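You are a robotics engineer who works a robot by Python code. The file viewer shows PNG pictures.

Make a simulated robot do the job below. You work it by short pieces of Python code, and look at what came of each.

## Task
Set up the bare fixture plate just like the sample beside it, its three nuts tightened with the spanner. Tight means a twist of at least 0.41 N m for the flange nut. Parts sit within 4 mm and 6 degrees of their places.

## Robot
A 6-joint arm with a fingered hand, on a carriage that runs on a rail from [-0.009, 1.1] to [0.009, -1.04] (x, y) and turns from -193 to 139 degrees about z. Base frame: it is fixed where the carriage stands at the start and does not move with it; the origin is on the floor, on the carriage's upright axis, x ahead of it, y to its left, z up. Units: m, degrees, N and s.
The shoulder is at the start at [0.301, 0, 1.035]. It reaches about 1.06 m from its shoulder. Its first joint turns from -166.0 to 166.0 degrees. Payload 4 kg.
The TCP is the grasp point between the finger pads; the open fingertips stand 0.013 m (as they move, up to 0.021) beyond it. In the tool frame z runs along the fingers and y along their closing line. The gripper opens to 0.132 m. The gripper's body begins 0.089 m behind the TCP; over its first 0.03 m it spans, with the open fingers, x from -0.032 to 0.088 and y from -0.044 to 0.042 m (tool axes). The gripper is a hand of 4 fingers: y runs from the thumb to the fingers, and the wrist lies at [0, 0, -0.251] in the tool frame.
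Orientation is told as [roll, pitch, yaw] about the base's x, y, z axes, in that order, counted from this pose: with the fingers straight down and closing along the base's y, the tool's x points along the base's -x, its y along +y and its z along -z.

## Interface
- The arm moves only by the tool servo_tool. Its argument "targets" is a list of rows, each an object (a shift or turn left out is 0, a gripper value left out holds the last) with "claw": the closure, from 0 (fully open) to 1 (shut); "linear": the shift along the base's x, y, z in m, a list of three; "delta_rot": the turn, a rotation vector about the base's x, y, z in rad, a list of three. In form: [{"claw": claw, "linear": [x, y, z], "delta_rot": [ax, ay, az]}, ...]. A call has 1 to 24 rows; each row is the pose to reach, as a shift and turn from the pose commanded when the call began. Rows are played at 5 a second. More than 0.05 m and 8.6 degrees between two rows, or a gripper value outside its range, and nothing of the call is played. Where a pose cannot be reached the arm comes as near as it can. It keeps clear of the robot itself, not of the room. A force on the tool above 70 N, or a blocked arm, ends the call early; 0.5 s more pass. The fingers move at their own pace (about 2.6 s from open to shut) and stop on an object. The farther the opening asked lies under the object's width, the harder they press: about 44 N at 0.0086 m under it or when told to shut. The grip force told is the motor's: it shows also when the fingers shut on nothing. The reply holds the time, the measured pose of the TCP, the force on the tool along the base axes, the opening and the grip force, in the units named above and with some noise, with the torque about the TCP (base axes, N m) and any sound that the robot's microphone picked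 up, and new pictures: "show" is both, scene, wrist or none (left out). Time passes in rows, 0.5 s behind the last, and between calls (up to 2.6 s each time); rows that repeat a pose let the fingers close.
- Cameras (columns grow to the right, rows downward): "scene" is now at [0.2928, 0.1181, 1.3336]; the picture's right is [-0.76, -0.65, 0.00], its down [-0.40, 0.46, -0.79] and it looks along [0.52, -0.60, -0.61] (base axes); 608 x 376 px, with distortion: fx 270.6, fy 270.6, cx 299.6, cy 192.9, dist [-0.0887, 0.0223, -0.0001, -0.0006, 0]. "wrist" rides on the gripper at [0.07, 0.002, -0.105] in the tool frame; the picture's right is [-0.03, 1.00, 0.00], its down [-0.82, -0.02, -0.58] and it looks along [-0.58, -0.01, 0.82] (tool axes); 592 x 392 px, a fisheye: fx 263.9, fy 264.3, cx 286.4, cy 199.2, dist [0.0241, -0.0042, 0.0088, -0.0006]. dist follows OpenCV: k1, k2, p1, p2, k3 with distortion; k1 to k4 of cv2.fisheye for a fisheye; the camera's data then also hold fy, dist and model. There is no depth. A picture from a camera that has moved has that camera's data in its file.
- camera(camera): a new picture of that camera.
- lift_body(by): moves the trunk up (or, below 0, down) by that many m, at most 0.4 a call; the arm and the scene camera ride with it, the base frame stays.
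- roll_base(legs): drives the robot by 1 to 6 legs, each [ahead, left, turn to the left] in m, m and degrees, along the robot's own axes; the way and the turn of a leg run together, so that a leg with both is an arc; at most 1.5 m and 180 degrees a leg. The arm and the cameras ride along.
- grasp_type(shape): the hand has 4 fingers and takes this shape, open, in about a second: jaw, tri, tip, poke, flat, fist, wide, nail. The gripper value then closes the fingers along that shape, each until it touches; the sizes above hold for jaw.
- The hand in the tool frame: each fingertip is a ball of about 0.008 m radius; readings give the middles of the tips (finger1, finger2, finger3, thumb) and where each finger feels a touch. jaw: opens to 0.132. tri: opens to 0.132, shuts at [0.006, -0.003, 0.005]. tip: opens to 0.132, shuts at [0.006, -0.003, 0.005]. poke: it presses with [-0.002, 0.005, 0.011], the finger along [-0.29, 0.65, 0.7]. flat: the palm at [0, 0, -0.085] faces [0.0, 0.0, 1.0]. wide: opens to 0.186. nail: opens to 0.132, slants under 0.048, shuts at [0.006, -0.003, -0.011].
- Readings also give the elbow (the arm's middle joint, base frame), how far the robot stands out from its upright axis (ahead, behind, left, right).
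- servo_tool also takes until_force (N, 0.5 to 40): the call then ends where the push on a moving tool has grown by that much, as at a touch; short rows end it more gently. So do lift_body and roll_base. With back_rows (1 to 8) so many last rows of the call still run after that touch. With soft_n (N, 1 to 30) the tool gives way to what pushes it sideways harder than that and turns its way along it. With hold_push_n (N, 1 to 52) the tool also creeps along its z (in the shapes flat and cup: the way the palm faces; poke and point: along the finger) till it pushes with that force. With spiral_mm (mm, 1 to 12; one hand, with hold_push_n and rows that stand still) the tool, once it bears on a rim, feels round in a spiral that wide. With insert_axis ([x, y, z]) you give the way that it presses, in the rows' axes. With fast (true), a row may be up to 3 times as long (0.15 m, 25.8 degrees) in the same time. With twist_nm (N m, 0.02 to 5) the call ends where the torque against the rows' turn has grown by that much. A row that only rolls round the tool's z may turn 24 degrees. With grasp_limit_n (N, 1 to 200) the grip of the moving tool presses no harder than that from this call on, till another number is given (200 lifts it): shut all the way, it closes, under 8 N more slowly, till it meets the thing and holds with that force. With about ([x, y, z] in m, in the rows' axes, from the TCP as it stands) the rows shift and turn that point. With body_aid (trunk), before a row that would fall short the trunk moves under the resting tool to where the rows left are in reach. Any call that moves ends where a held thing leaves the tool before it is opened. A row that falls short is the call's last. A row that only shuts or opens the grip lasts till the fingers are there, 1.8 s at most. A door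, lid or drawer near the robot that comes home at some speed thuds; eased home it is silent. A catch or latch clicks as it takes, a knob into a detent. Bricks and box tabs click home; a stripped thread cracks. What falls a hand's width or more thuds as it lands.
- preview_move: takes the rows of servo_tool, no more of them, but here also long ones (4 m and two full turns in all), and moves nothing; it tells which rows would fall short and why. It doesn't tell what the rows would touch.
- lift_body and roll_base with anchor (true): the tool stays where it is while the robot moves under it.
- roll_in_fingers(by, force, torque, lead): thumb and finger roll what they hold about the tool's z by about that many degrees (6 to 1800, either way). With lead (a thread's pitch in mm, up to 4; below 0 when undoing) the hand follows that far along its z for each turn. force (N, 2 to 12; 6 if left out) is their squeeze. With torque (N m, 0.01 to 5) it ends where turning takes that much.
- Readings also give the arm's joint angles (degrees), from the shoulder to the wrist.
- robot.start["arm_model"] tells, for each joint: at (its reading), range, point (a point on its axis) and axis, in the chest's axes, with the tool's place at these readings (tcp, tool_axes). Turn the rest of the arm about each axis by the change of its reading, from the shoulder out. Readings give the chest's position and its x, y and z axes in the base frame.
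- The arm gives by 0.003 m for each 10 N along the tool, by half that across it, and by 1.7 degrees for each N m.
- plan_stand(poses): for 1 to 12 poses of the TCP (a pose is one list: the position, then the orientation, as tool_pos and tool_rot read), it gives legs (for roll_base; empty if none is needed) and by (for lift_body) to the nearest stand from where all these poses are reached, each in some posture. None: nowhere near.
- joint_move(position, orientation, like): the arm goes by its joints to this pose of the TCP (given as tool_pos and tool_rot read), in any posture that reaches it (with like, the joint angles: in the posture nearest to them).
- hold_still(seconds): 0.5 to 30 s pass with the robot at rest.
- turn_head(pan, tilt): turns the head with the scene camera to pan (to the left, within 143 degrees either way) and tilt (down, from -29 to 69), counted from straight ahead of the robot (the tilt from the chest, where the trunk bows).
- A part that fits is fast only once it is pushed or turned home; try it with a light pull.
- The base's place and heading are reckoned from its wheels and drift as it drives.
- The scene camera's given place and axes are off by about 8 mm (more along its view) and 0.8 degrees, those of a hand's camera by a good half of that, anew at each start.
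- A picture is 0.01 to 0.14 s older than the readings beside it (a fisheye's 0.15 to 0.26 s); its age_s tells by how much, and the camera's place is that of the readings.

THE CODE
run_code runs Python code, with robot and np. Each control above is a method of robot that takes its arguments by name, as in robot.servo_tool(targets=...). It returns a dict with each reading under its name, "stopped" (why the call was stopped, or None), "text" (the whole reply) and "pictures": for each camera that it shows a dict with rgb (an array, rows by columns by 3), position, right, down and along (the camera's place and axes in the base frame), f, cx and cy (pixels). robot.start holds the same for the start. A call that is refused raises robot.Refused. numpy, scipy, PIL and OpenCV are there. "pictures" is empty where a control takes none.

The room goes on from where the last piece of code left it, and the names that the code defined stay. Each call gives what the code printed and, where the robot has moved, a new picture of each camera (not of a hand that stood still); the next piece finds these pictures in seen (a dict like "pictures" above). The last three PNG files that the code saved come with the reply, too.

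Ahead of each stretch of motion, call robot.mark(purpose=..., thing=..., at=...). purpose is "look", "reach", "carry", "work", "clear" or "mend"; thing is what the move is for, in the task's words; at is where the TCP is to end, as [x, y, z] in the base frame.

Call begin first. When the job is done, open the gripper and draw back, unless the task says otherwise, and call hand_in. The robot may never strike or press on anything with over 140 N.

Request:
begin()

```text
The code runs in /workdir/runs/start0.
t: 0.0
tool_pos: [0.3709, -0.3393, 1.0848]
tool_rot: [0.0, 0.0, -0.1]
ft_force: [0.4, 1.1, 0.3]
wrist_torque: [-0.04, 0.0, 0.01]
gripper_width: 0.1317
finger_force: 0.1
shape: jaw
fingertips: [[0.0188, 0.0744, 0.0051], [-0.018, 0.0747, 0.0048], [-0.0187, -0.0738, 0.0049], [0.0179, -0.0737, 0.0052]]
joint angles: [78.2, -6.8, 0.0, 122.2, 0.0, 64.6, -168.2]
elbow: [0.2995, 0.0093, 1.466]
trunk travel left (down, up): [-0.35, 0.278]
robot x, y, heading: [-0.0028, 0.0018, -0.0]
stands out: [0.42, 0.3, 1.331, 1.271]
chest position: [0.3004, 0.0001, 1.0342]
chest axes: [[1.0, 0.0, 0.0], [0.0, 1.0, 0.0], [0.0, 0.0, 1.0]]
head pan, tilt: [-49.2, 37.4]
at 0 s; pictures: scene, wrist
```

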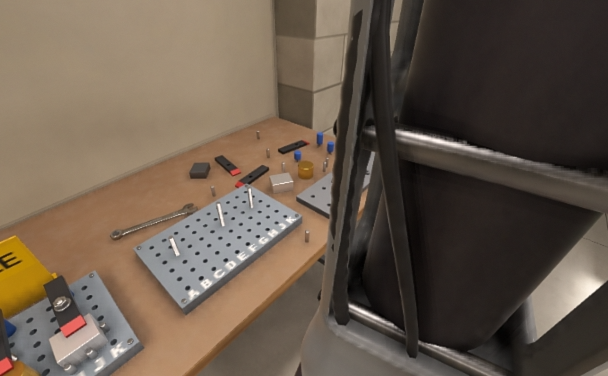

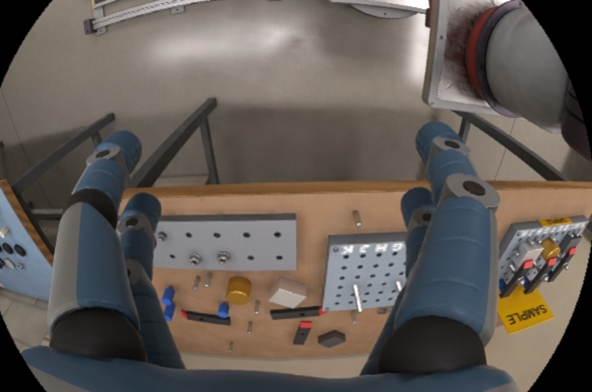

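```python
import cv2, json, os
from PIL import Image
print(os.getcwd())
s=robot.start
for k,v in s.items():
    if k not in('pictures','text'): print(k,':',v)
for c,p in s['pictures'].items():
    print(c,{k:(v if k!='rgb' else v.shape) for k,v in p.items()})
def up(p,name,box=None,k=3):
    im=p['rgb'] if isinstance(p,dict) else p
    if box: im=im[box[1]:box[3],box[0]:box[2]]
    im=cv2.resize(im,None,fx=k,fy=k,interpolation=cv2.INTER_CUBIC)
    Image.fromarray(im).save(name)
up(s['pictures']['scene'],'a.png',k=3)
up(s['pictures']['wrist'],'b.png',k=3)
```

```text
/workdir/runs/start0
stopped : None
t : 0.0
tool_pos : [0.3709, -0.3393, 1.0848]
tool_rot : [0.0, 0.0, -0.1]
ft_force : [0.4, 1.1, 0.3]
wrist_torque : [-0.04, 0.0, 0.01]
gripper_width : 0.1317
finger_force : 0.1
shape : jaw
fingertips : [[0.0188, 0.0744, 0.0051], [-0.018, 0.0747, 0.0048], [-0.0187, -0.0738, 0.0049], [0.0179, -0.0737, 0.0052]]
joint angles : [78.2, -6.8, 0.0, 122.2, 0.0, 64.6, -168.2]
elbow : [0.2995, 0.0093, 1.466]
trunk travel left (down, up) : [-0.35, 0.278]
robot x, y, heading : [-0.0028, 0.0018, -0.0]
stands out : [0.42, 0.3, 1.331, 1.271]
chest position : [0.3004, 0.0001, 1.0342]
chest axes : [[1.0, 0.0, 0.0], [0.0, 1.0, 0.0], [0.0, 0.0, 1.0]]
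head pan, tilt : [-49.2, 37.4]
arm_model : {'at': [78.24, -6.81, 0.0, 122.17, -0.01, 64.64, -168.24], 'range': [[-164.0, 164.0], [-84.0, 118.0], [0.0, 0.0], [2.0, 147.0], [-164.0, 164.0], [-115.0, 115.0], [-172.0, 172.0]], 'point': [[0.0, 0.0, -0.1625], [0.0, 0.0, 0.0], [-0.0031, 0.0148, 0.1263], [-0.0021, 0.0103, 0.4258], [0.0235, -0.113, 0.4104], [0.0706, -0.3392, 0.3009], [0.0706, -0.3392, 0.2309]], 'axis': [[0.0, 0.0, -1.0], [0.979, 0.2039, 0.0], [0.0, 0.0, 0.0], [0.979, 0.2039, 0.0], [0.1842, -0.8847, -0.4283], [0.979, 0.2039, -0.0001], [-0.0001, -0.0001, -1.0]], 'slides': [False, False, False, False, False, False, False], 'tcp': [0.0706, -0.3392, 0.0496], 'tool_axes': [[-1.0, -0.0001, 0.0001], [-0.0001, 1.0, -0.0001], [-0.0001, -0.0001, -1.0]]}
scene {'position': array([0.2928, 0.1181, 1.3336]), 'right': array([-0.7572, -0.6531,  0.    ]), 'down': array([-0.3971,  0.4604, -0.7939]), 'along': array([ 0.5185, -0.6012, -0.608 ]), 'f': 270.6, 'cx': 299.6, 'cy': 192.9, 'fy': 270.6, 'dist': array([-0.0887,  0.0223, -0.0001, -0.0006,  0.    ]), 'model': 'radial', 'age_s': 0.016, 'rgb': (376, 608, 3)}
wrist {'position': array([ 0.3024, -0.3377,  1.1892]), 'right': array([2.470e-02, 9.997e-01, 2.000e-04]), 'down': array([ 0.8159, -0.0203,  0.5779]), 'along': array([ 0.5777, -0.014 , -0.8161]), 'f': 263.9, 'cx': 286.4, 'cy': 199.2, 'fy': 264.3, 'dist': array([ 0.0241, -0.0042,  0.0088, -0.0006]), 'model': 'fisheye', 'age_s': 0.198, 'rgb': (392, 592, 3)}
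at 0 s; pictures: a.png, b.png
```

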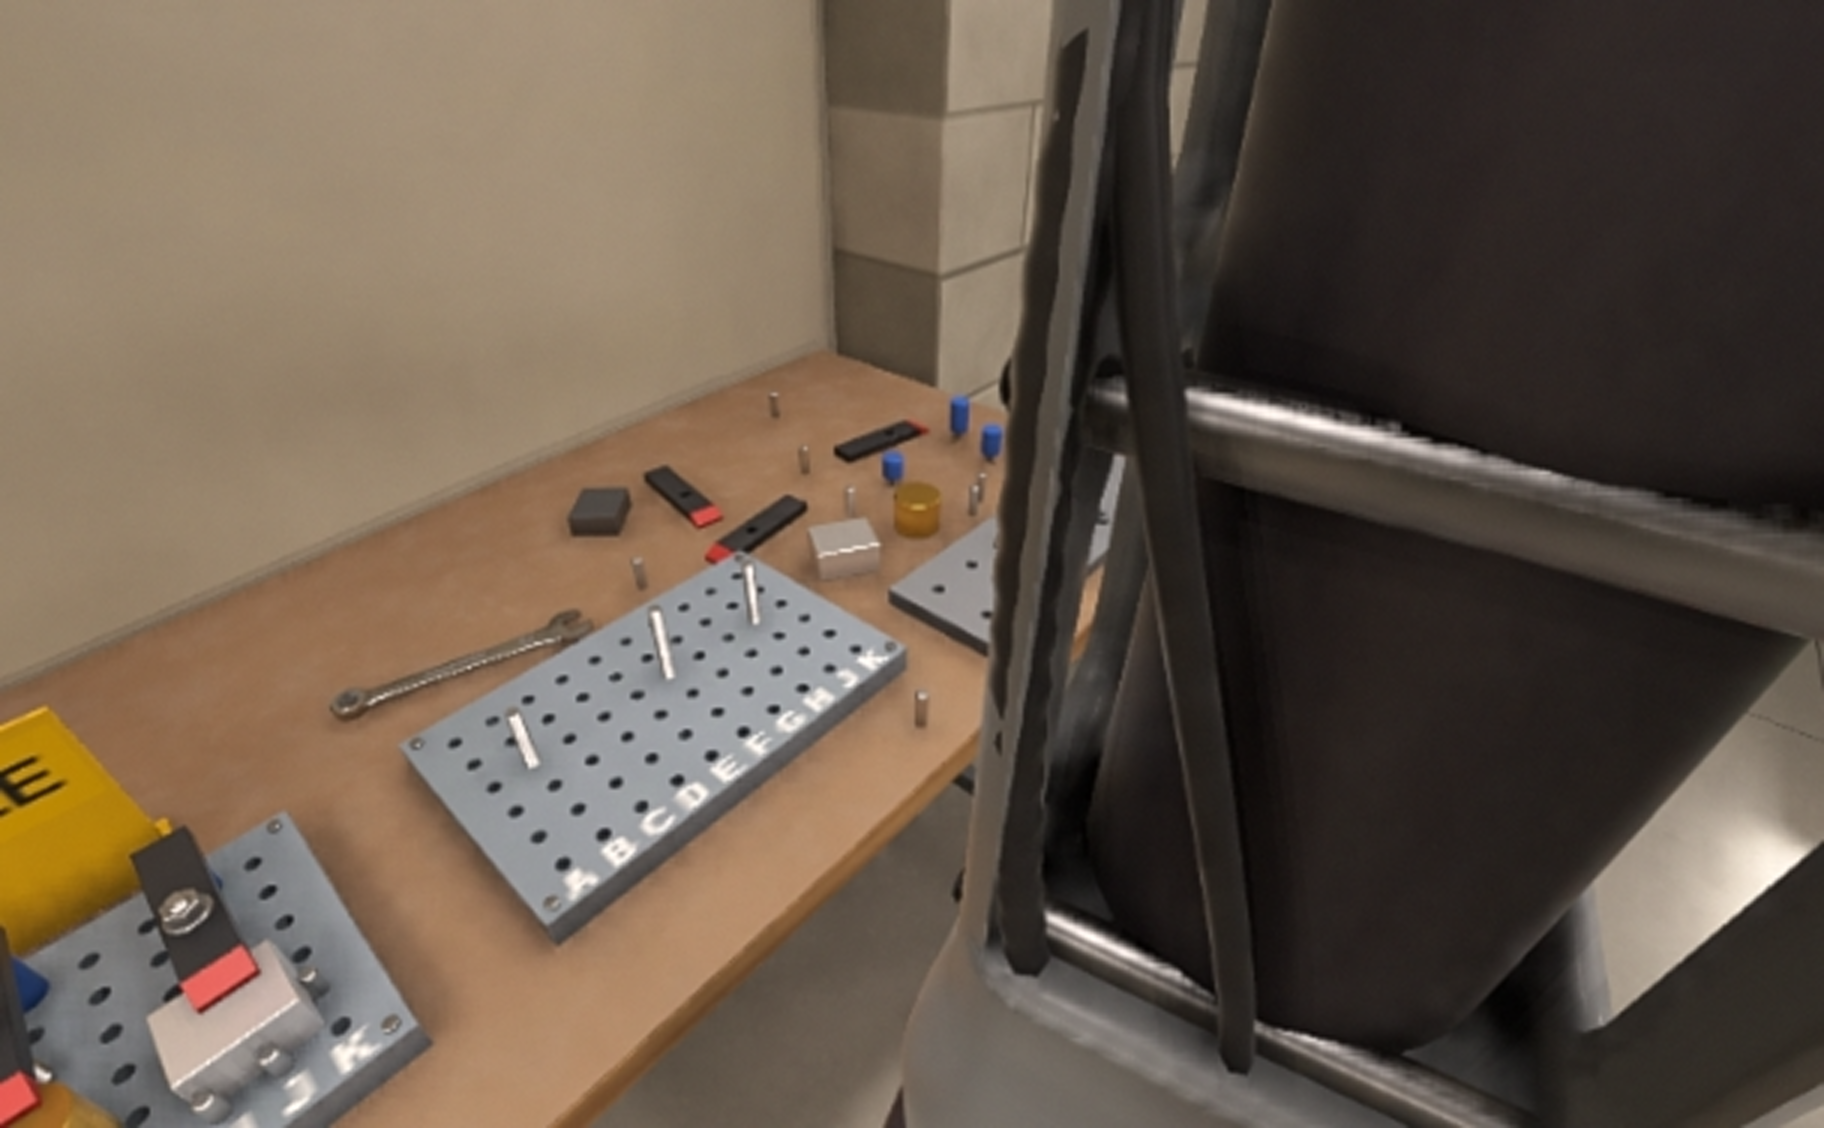

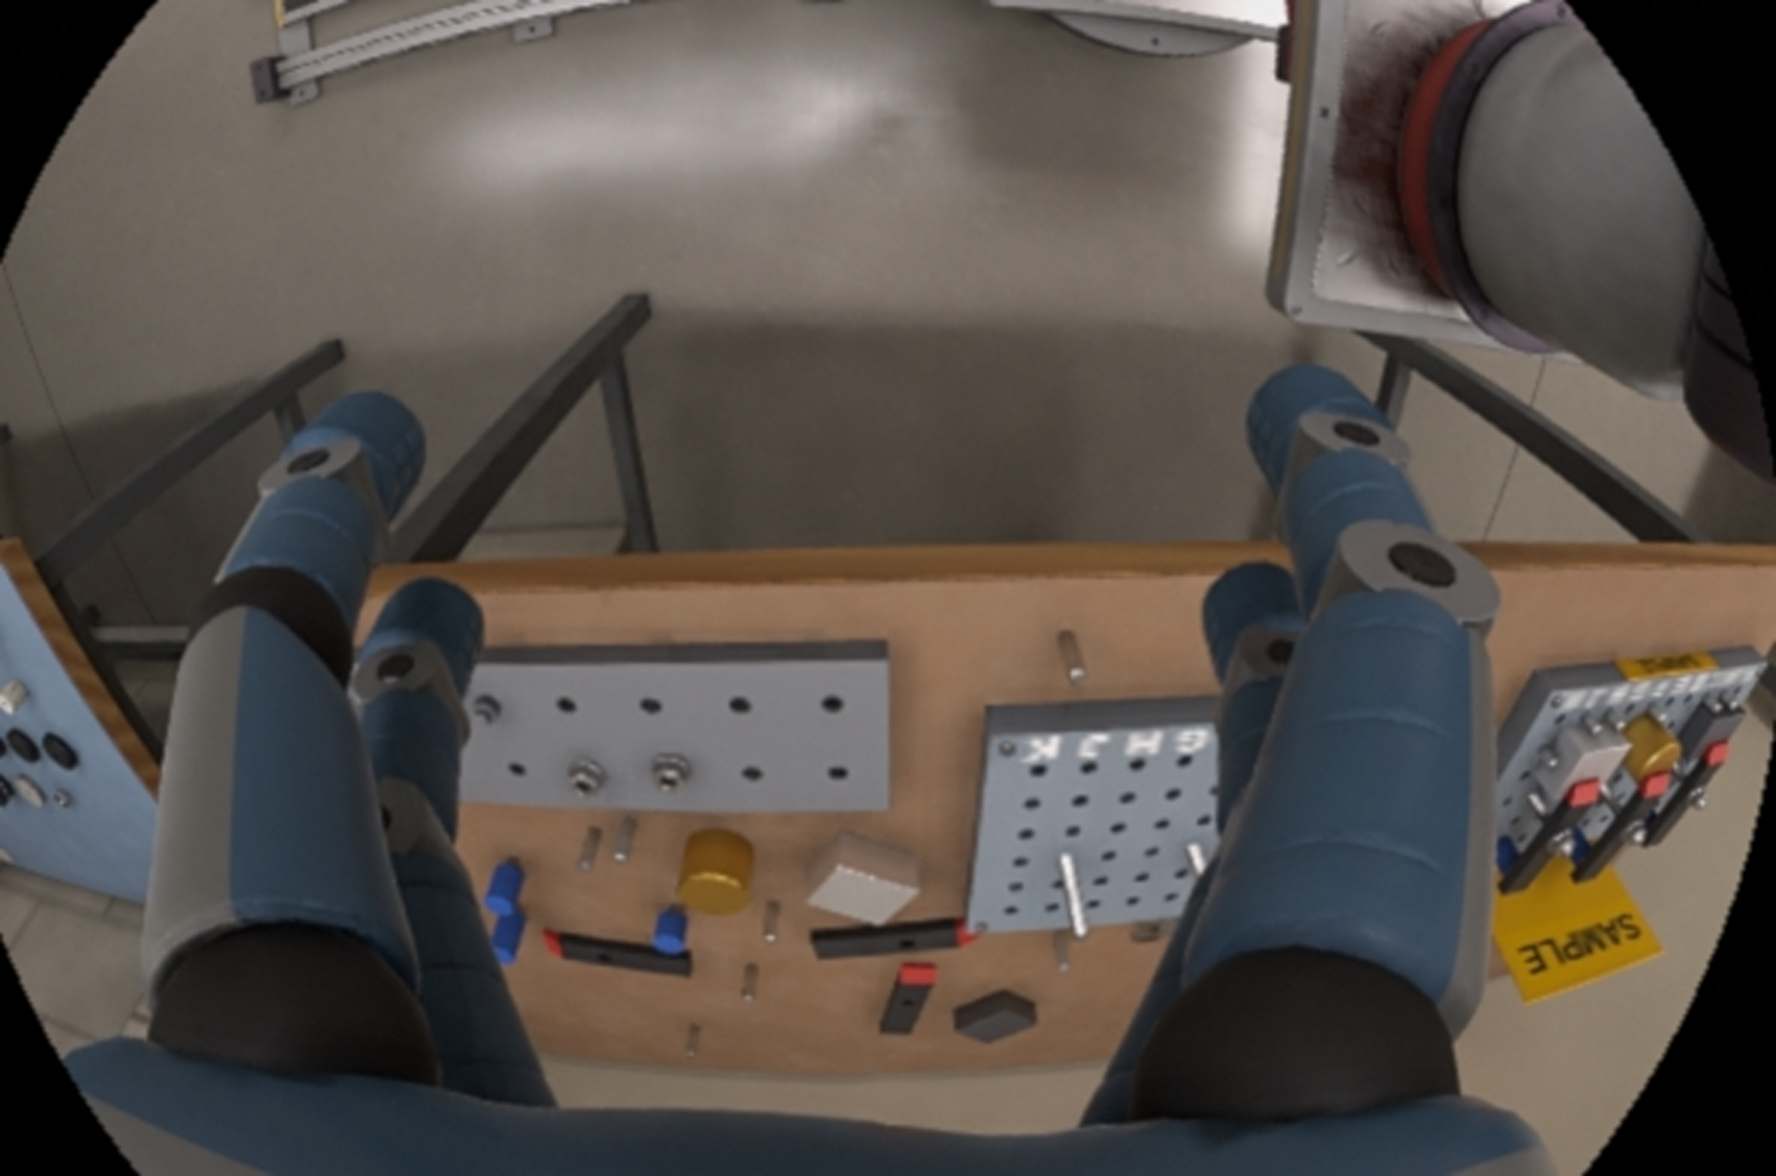

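```python
from scipy.spatial.transform import Rotation as Rot
from scipy.optimize import least_squares
def Kof(p): return np.array([[p['f'],0,p['cx']],[0,p['fy'],p['cy']],[0,0,1.]])
def Rof(p):
    M=np.array([p['right'],p['down'],p['along']]).T
    U,_,Vt=np.linalg.svd(M); return U@Vt
def cray(p,uv):
    uv=np.array(uv,float).reshape(-1,2)
    if p['model']=='fisheye':
        x=(uv[:,0]-p['cx'])/p['f']; y=(uv[:,1]-p['cy'])/p['fy']; td=np.hypot(x,y); t=td.copy(); k=p['dist']
        for i in range(20):
            f=t*(1+k[0]*t**2+k[1]*t**4+k[2]*t**6+k[3]*t**8)-td
            t-=f/(1+3*k[0]*t**2+5*k[1]*t**4+7*k[2]*t**6+9*k[3]*t**8)
        sc=np.sin(t)/np.maximum(td,1e-12)
        return np.c_[x*sc,y*sc,np.cos(t)]
    n=cv2.undistortPointsIter(uv.reshape(-1,1,2),Kof(p),np.array(p['dist']),None,None,(3,50,1e-10)).reshape(-1,2)
    d=np.c_[n,np.ones(len(n))]; return d/np.linalg.norm(d,axis=1)[:,None]
def ray(p,uv): return cray(p,uv)@Rof(p).T
def cproj(p,Xc):
    Xc=np.array(Xc,float).reshape(-1,3)
    if p['model']=='fisheye':
        r=np.hypot(Xc[:,0],Xc[:,1]); t=np.arctan2(r,Xc[:,2]); k=p['dist']
        td=t*(1+k[0]*t**2+k[1]*t**4+k[2]*t**6+k[3]*t**8)/np.maximum(r,1e-12)
        return np.c_[p['cx']+p['f']*Xc[:,0]*td,p['cy']+p['fy']*Xc[:,1]*td]
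    x=Xc[:,0]/Xc[:,2]; y=Xc[:,1]/Xc[:,2]; r2=x*x+y*y; k1,k2,p1,p2,k3=p['dist']
    g=1+k1*r2+k2*r2**2+k3*r2**3
    xd=x*g+2*p1*x*y+p2*(r2+2*x*x); yd=y*g+p1*(r2+2*y*y)+2*p2*x*y
    return np.c_[p['cx']+p['f']*xd,p['cy']+p['fy']*yd]
def proj(p,X): return cproj(p,(np.array(X,float).reshape(-1,3)-p['position'])@Rof(p))
def onz(p,uv,z):
    d=ray(p,uv); t=(z-p['position'][2])/d[:,2]; return p['position']+d*t[:,None]
def tri(obs):
    A=np.zeros((3,3)); b=np.zeros(3)
    for p,uv in obs:
        d=ray(p,uv)[0]; M=np.eye(3)-np.outer(d,d); A+=M; b+=M@p['position']
    X=np.linalg.solve(A,b)
    return X,[np.round(proj(p,X)[0]-np.array(uv),1) for p,uv in obs]
np.set_printoptions(precision=4,suppress=True,linewidth=160)
S0=s['pictures']['scene']; W0=s['pictures']['wrist']
def q(x,y,k=3,box=(0,0)): return ((x+.5)/k-.5+box[0],(y+.5)/k-.5+box[1])
for n,a,b in [('screwK front',(889,648),(1006,748)),('screw K back',(739,558),(980,927)),('pin foot',(921,724),(1066,636)),('stud top',(747,562),(1079,932)),('stud foot',(755,622),(1066,858)),('brass top',(917,494),(715,892)),('rack hole',(938,589),(838,773))]:
    print(n,tri([(S0,q(*a)),(W0,q(*b))]))
robot.mark(purpose='look',thing='sample plate',at=s['tool_pos'])
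r=robot.turn_head(pan=0,tilt=58)
print(r['text'])
S1=r['pictures']['scene']; up(S1,'a.png',k=3)
```

```text
screwK front (array([ 0.6327, -0.2612,  0.8726]), [array([-0.2, -0.5]), array([ 0.1, -0.8])])
screw K back (array([ 0.825 , -0.2606,  0.876 ]), [array([-0.1, -0.5]), array([ 0.1, -0.6])])
pin foot (array([ 0.5707, -0.2294,  0.8486]), [array([-0.2, -0.3]), array([ 0.1, -0.6])])
stud top (array([ 0.7438, -0.2104,  0.9354]), [array([0.1, 0.2]), array([-0.1,  0.3])])
stud foot (array([ 0.7422, -0.2083,  0.8748]), [array([-0.2, -0.6]), array([ 0.1, -0.7])])
brass top (array([ 0.7569, -0.4475,  0.8876]), [array([-0. , -0.2]), array([ 0.1, -0.3])])
rack hole (array([ 0.6581, -0.3594,  0.865 ]), [array([-0.2, -0.6]), array([ 0.2, -0.9])])
t: 1.6
tool_pos: [0.3709, -0.3393, 1.0848]
tool_rot: [0.0, 0.0, -0.1]
ft_force: [-0.4, -0.1, -0.3]
wrist_torque: [-0.01, -0.01, 0.01]
gripper_width: 0.1317
finger_force: 0.0
shape: jaw
fingertips: [[0.0188, 0.0744, 0.0051], [-0.018, 0.0747, 0.0048], [-0.0187, -0.0738, 0.0049], [0.0179, -0.0737, 0.0052]]
joint angles: [78.2, -6.8, 0.0, 122.2, 0.0, 64.6, -168.2]
elbow: [0.2995, 0.0093, 1.466]
trunk travel left (down, up): [-0.35, 0.278]
robot x, y, heading: [-0.0028, 0.0018, -0.0]
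stands out: [0.42, 0.3, 1.331, 1.271]
chest position: [0.3004, 0.0001, 1.0342]
chest axes: [[1.0, 0.0, 0.0], [0.0, 1.0, 0.0], [0.0, 0.0, 1.0]]
head pan, tilt: [0.0, 57.9]
at 2 s; pictures: scene, wrist, a.png
```

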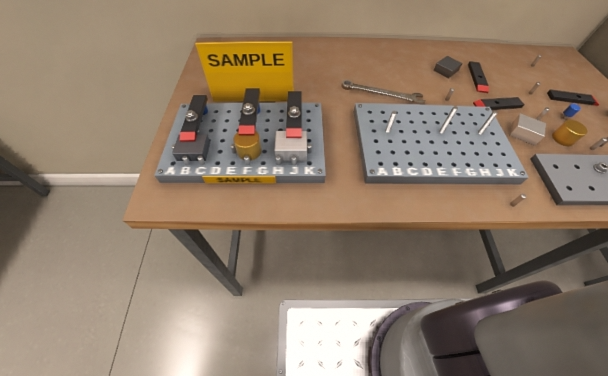

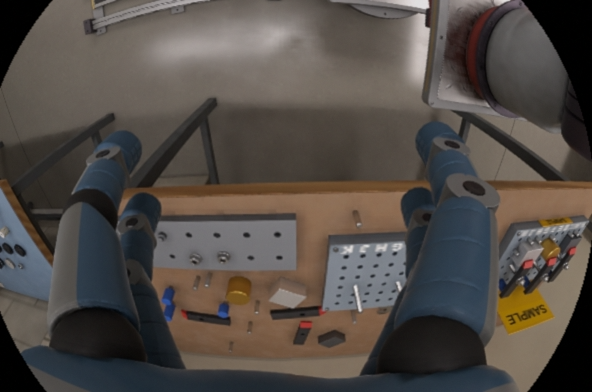

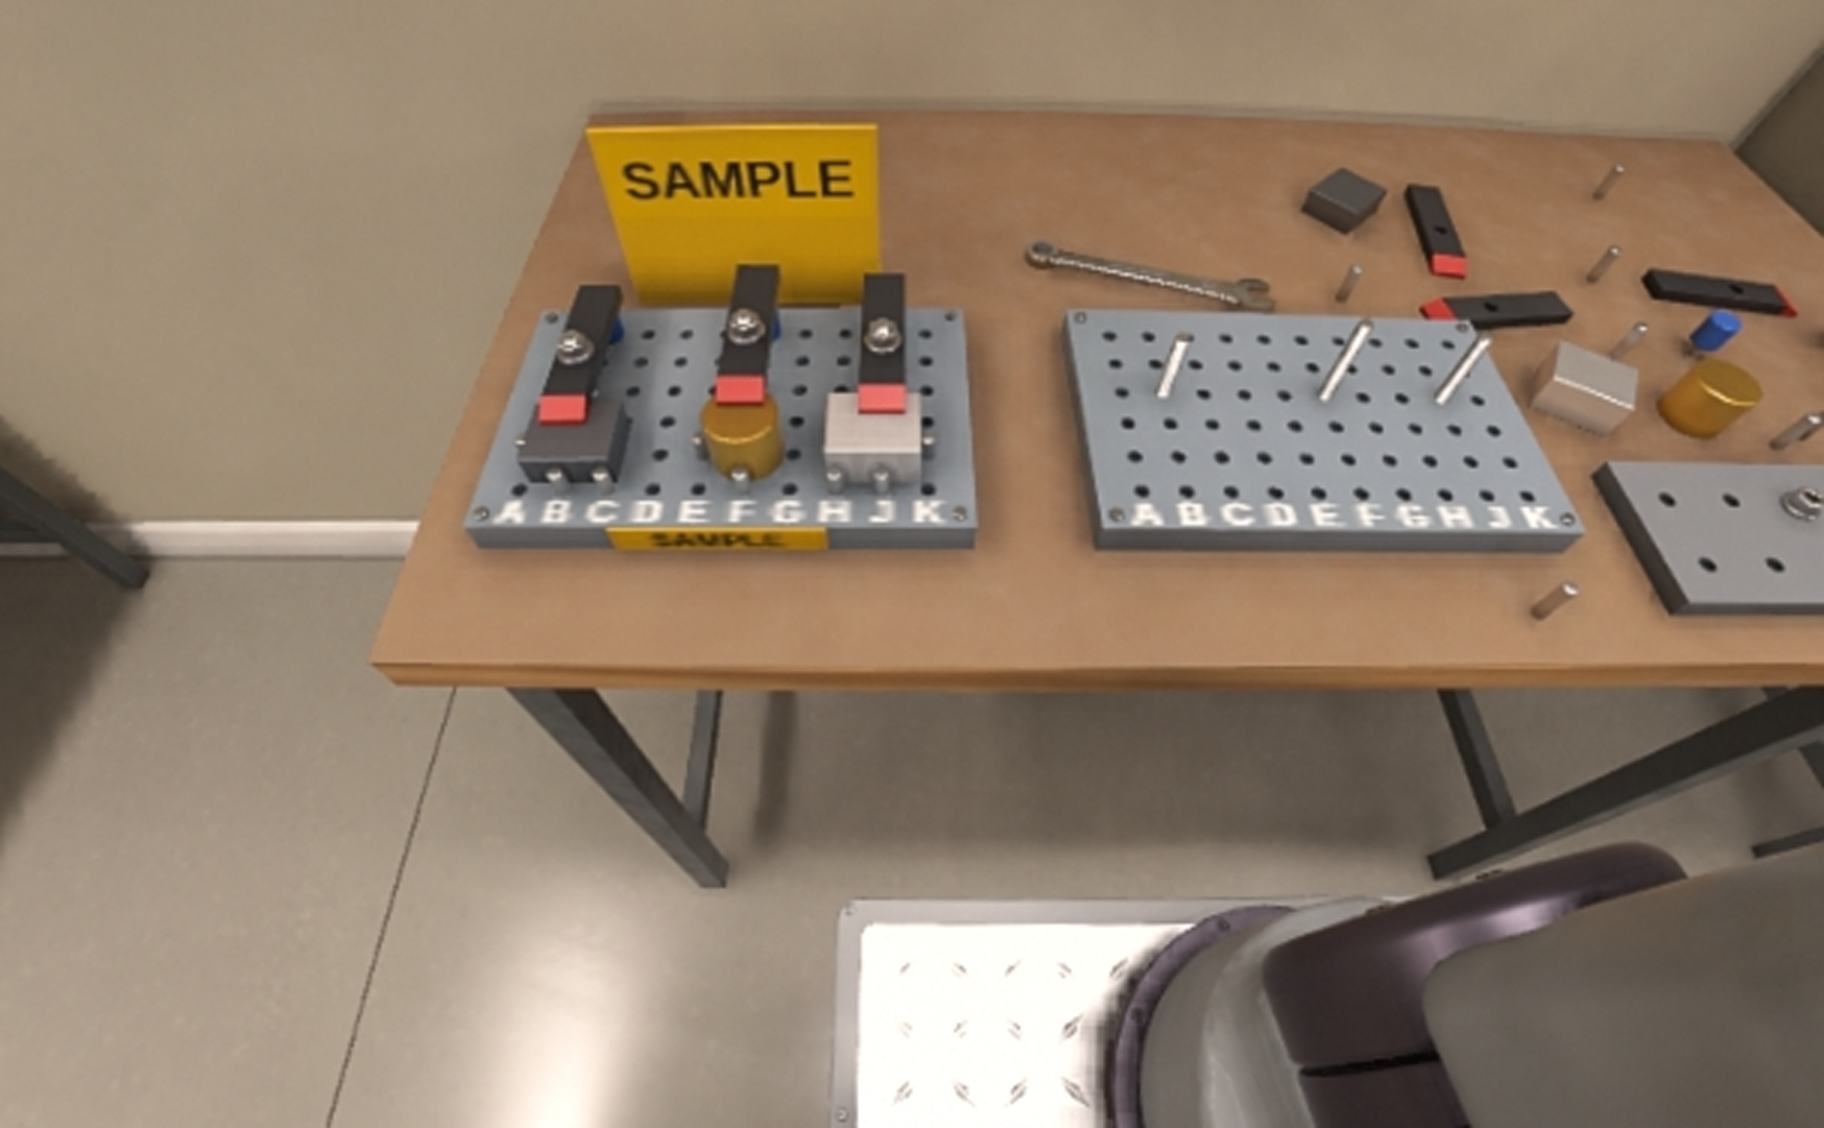

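```python
def snap(cam,n=6):
    ps=[robot.camera(camera=cam)['pictures'][cam] for i in range(n)]
    p=dict(ps[-1]); p['rgb']=np.clip(np.mean([x['rgb'].astype(float) for x in ps],0)+.5,0,255).astype(np.uint8)
    for k in('position','right','down','along'): p[k]=np.mean([x[k] for x in ps],0)
    return p
S1=snap('scene',8)
print({k:v for k,v in S1.items() if k!='rgb'})
up(S1,'a.png',(150,75,335,195),9)
up(S1,'b.png',(335,45,608,215),6)
```

```text
{'position': array([0.3053, 0.19  , 1.303 ]), 'right': array([ 0.0003, -1.    ,  0.    ]), 'down': array([-0.8474, -0.0002, -0.531 ]), 'along': array([ 0.531 ,  0.0001, -0.8474]), 'f': 270.6, 'cx': 299.6, 'cy': 192.9, 'fy': 270.6, 'dist': array([-0.0887,  0.0223, -0.0001, -0.0006,  0.    ]), 'model': 'radial', 'age_s': 0.046}
at 2 s; pictures: a.png, b.png
```

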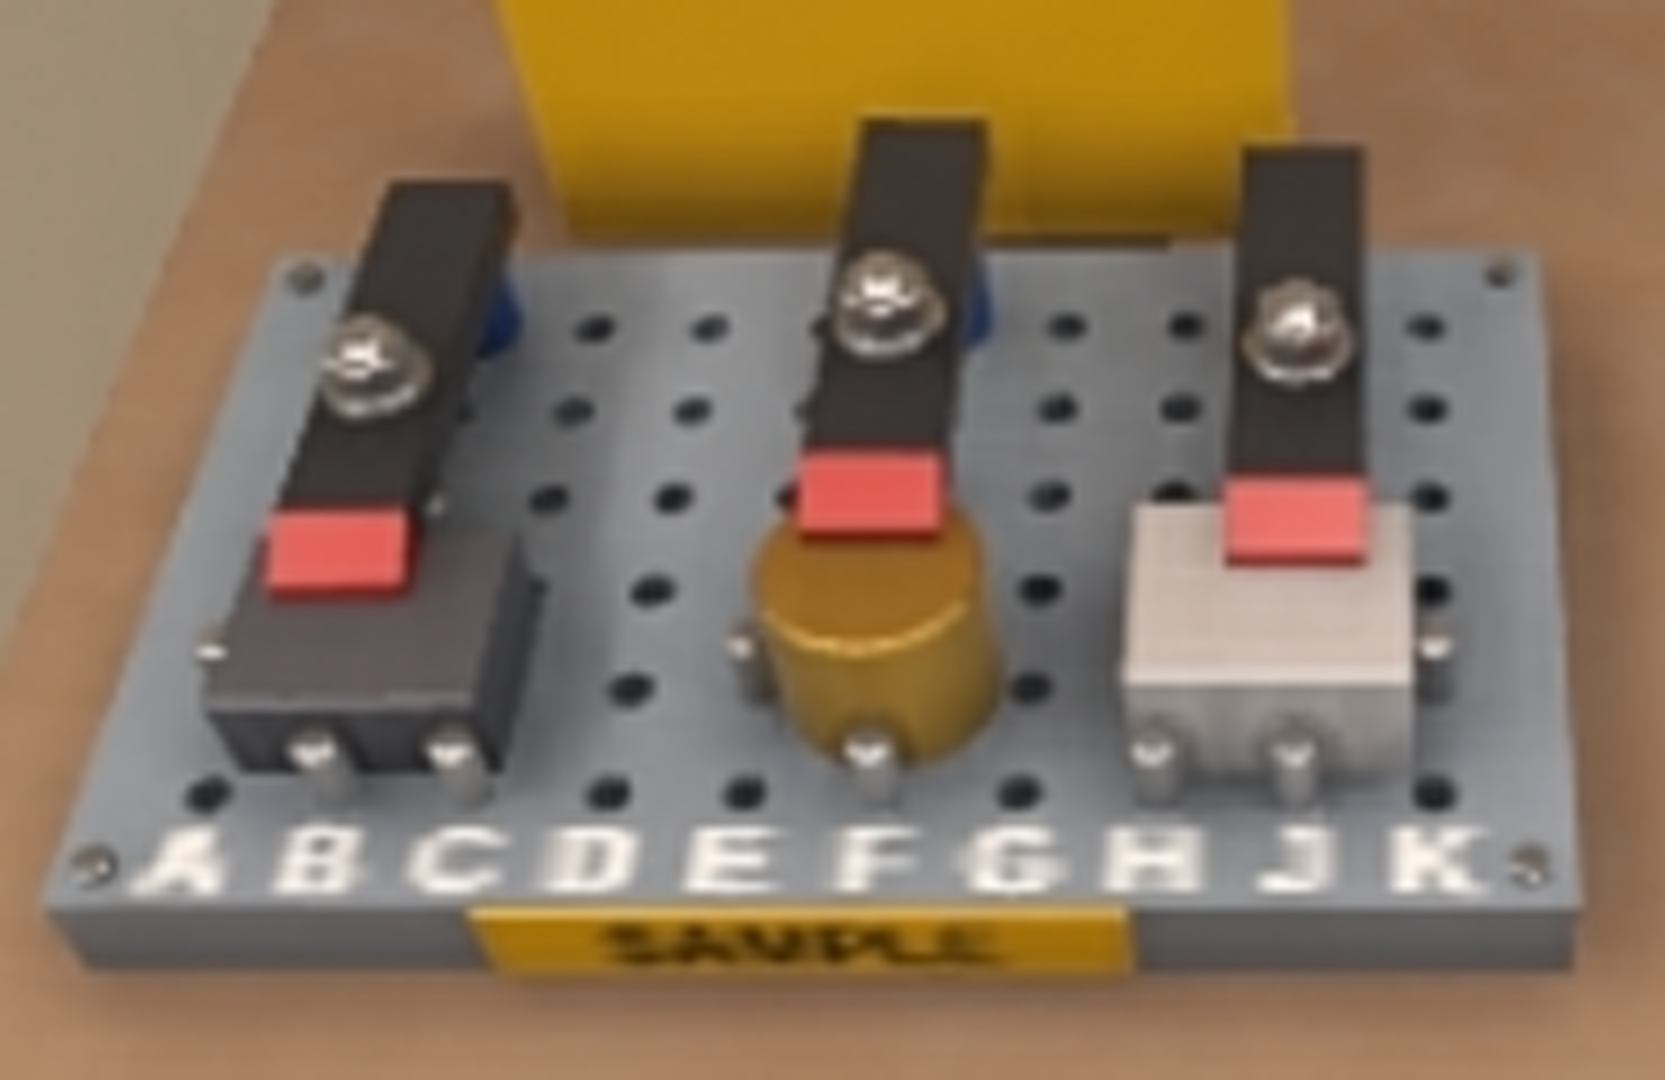

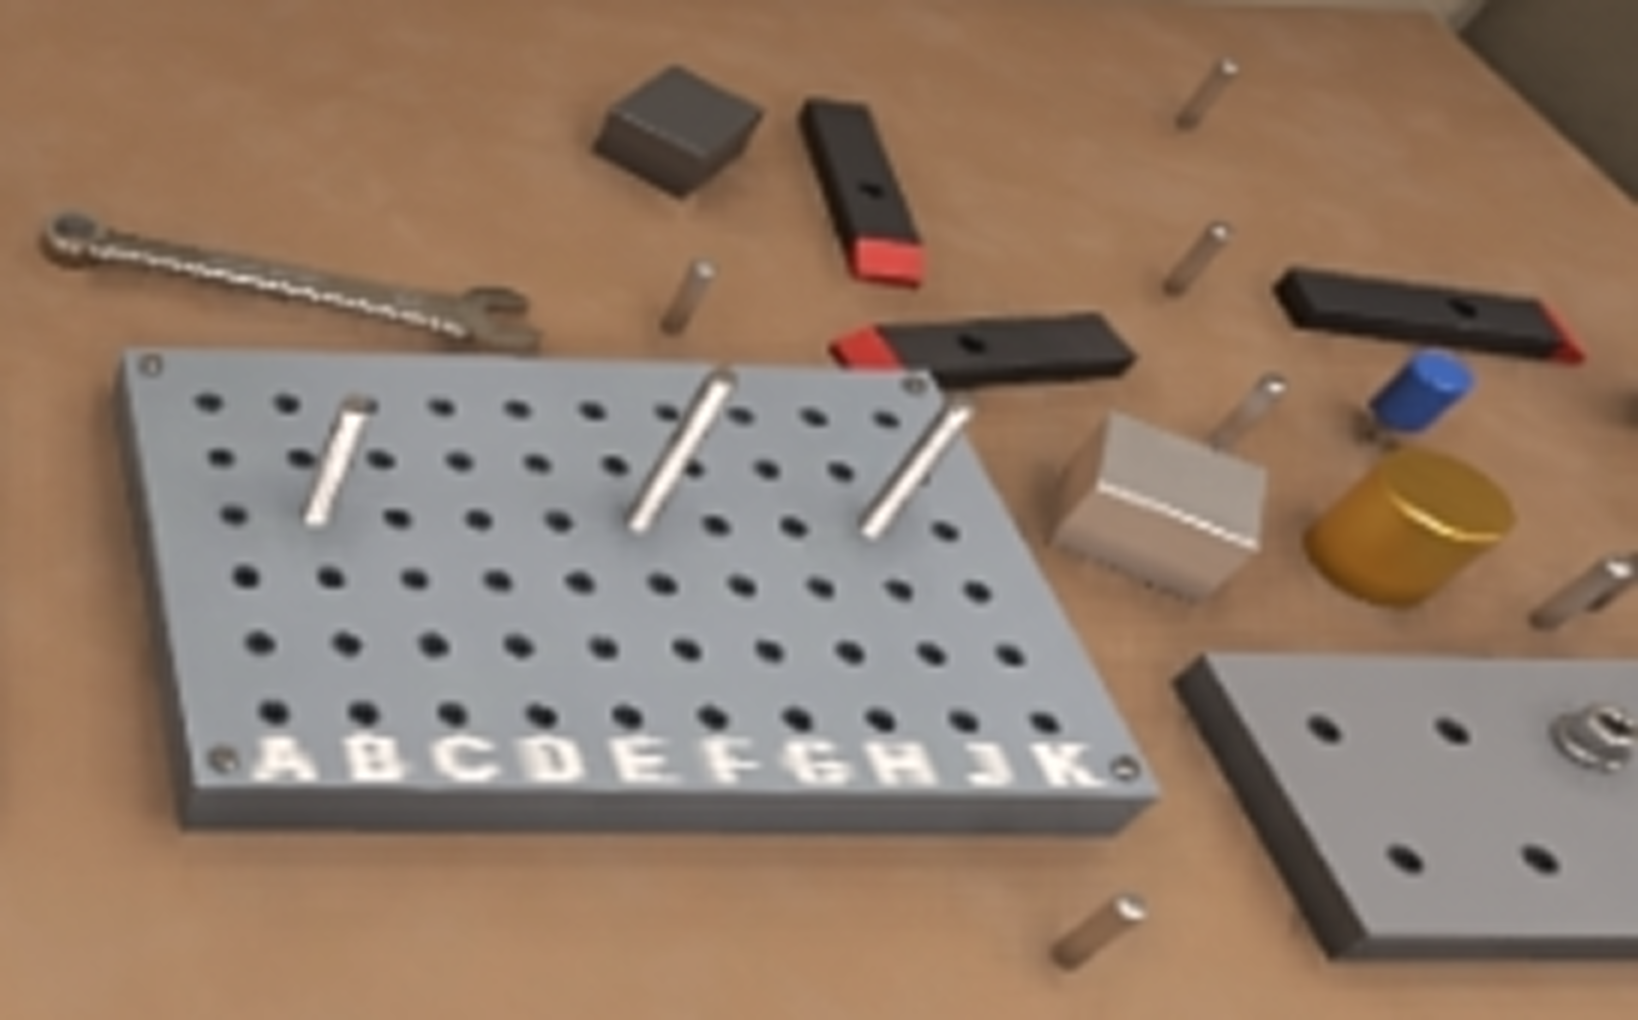

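```python
W0=snap('wrist',8)
up(W0,'a.png',(140,195,400,365),7)
up(W0,'b.png',(485,200,592,340),9)
up(S0,'c.png',(170,110,345,260),9)
for n,uv,z in [('dark',(680,115),.875),('strapA',(870,190),.86),('strapB',(972,345),.86),('strapC',(1465,308),.86),('pin1',(1068,955),.85),('pin2',(675,325),.85),('pin3',(1186,120),.85),('pin4',(1175,288),.85),('pin5',(1222,440),.85),('pin6',(1545,620),.85),('alu',(1180,478),.88),('brass',(1450,495),.887),('ring',(72,228),.857),('open',(510,320),.853),('A1',(274,713),.875),('K1',(1044,722),.875),('A6',(208,402),.875),('K6',(886,418),.875)]:
    print(n,onz(S1,q(*uv,6,(335,45)),z)[0])
```

```text
dark [ 1.0069 -0.2318  0.875 ]
strapA [ 0.9752 -0.323   0.86  ]
strapB [ 0.864  -0.3267  0.86  ]
strapC [ 0.9019 -0.5884  0.86  ]
pin1 [ 0.5632 -0.2424  0.85  ]
pin2 [ 0.8835 -0.2006  0.85  ]
pin3 [ 1.0637 -0.5394  0.85  ]
pin4 [ 0.9231 -0.4612  0.85  ]
pin5 [ 0.8193 -0.4309  0.85  ]
pin6 [ 0.7182 -0.5208  0.85  ]
alu [ 0.7626 -0.3596  0.88  ]
brass [ 0.7494 -0.4634  0.887 ]
ring [0.9329 0.0644 0.857 ]
open [ 0.8798 -0.1231  0.853 ]
A1 [0.6439 0.0269 0.875 ]
K1 [ 0.6432 -0.2511  0.875 ]
A6 [0.7981 0.0271 0.875 ]
K6 [ 0.7979 -0.2515  0.875 ]
at 2 s; pictures: a.png, b.png, c.png
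```

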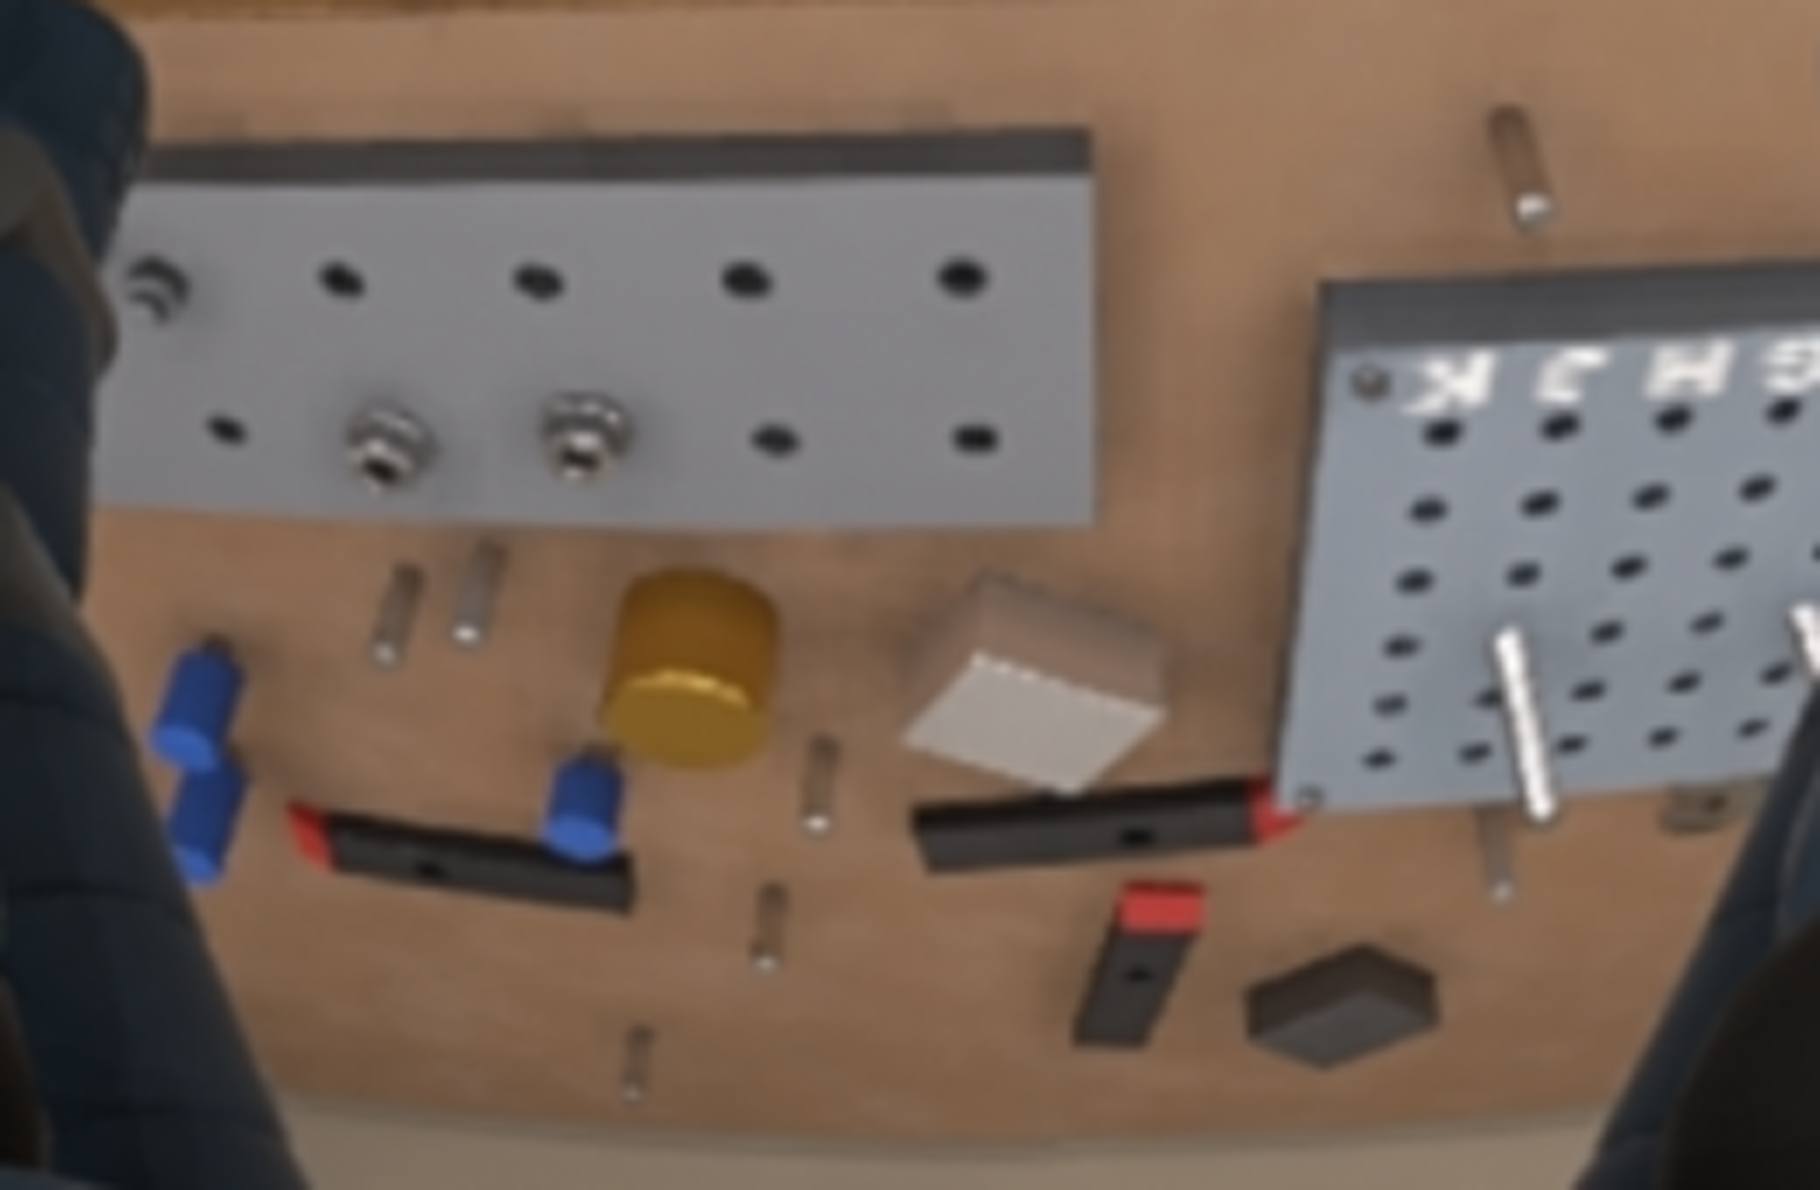

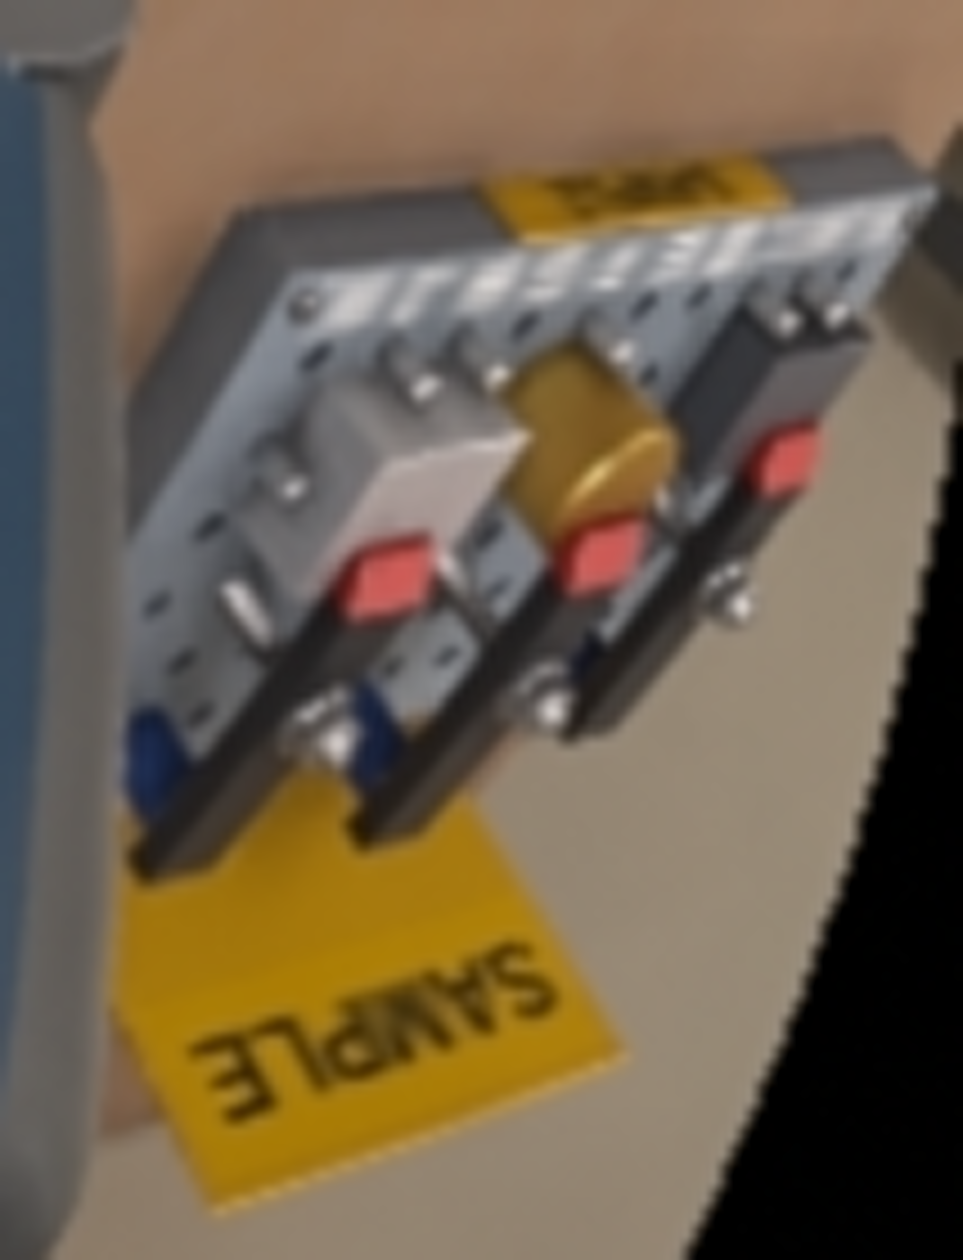

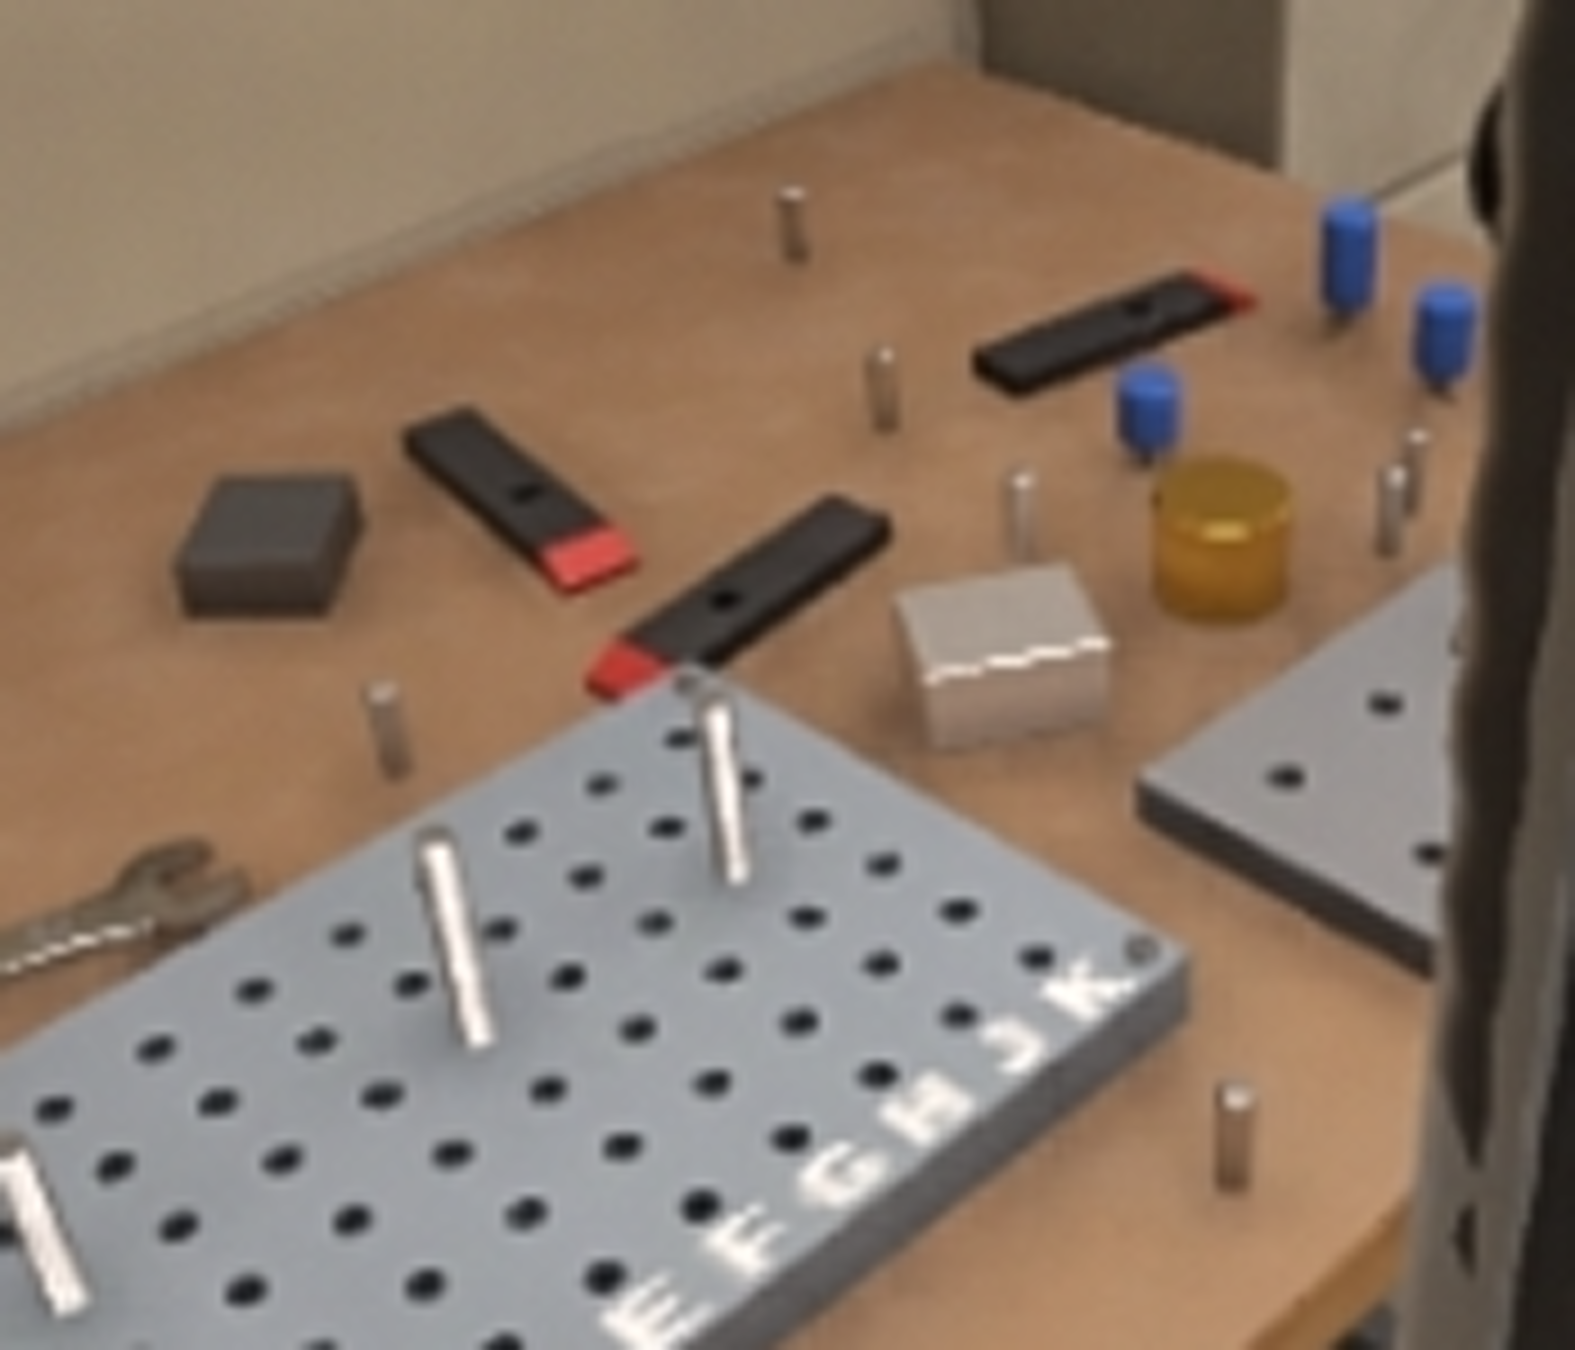

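```python
poses=[[1.06,-0.53,0.87,0,0,0],[1.06,-0.53,0.93,0,0,0],[0.56,-0.24,0.87,0,0,0],[0.64,0.03,0.9,0,0,0],[0.8,0.0,0.95,0,0,0],[0.9,-0.03,0.86,0,0,-90],[0.85,-0.68,0.88,0,0,0],[0.6,-0.65,0.88,0,0,0],[1.0,-0.23,0.86,0,0,-45]]
r=robot.plan_stand(poses=poses); print(r['text'])
for n,a,b in [('pin3',(795,255),(640,1035)),('pin4',(885,425),(774,893)),('heelS',(1148,378),(578,838)),('heelT',(1350,210),(195,865)),('heelM',(1446,295),(183,748)),('pin7top',(1418,437),(386,655)),('pin6top',(1395,473),(465,632))]:
    print(n,tri([(S0,q(*a,9,(170,110))),(W0,q(*b,7,(140,195)))]))
```

```text
legs: None
by: None
pin3 (array([ 1.069 , -0.525 ,  0.8529]), [array([-0. , -0.4]), array([ 0.2, -0.5])])
pin4 (array([ 0.9304, -0.4474,  0.8515]), [array([-0.1, -0.5]), array([ 0.2, -0.6])])
heelS (array([ 0.8354, -0.4978,  0.885 ]), [array([-0.1, -0.4]), array([ 0.2, -0.5])])
heelT (array([ 0.8446, -0.6353,  0.9031]), [array([-0. , -0.3]), array([ 0.2, -0.4])])
heelM (array([ 0.7836, -0.6189,  0.8919]), [array([-0.1, -0.6]), array([ 0.4, -0.9])])
pin7top (array([ 0.7371, -0.5367,  0.8811]), [array([-0.1, -0.8]), array([ 0.4, -1.3])])
pin6top (array([ 0.7278, -0.5103,  0.8796]), [array([-0.1, -0.4]), array([ 0.2, -0.6])])
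at 2 s; pictures: scene, wrist
```

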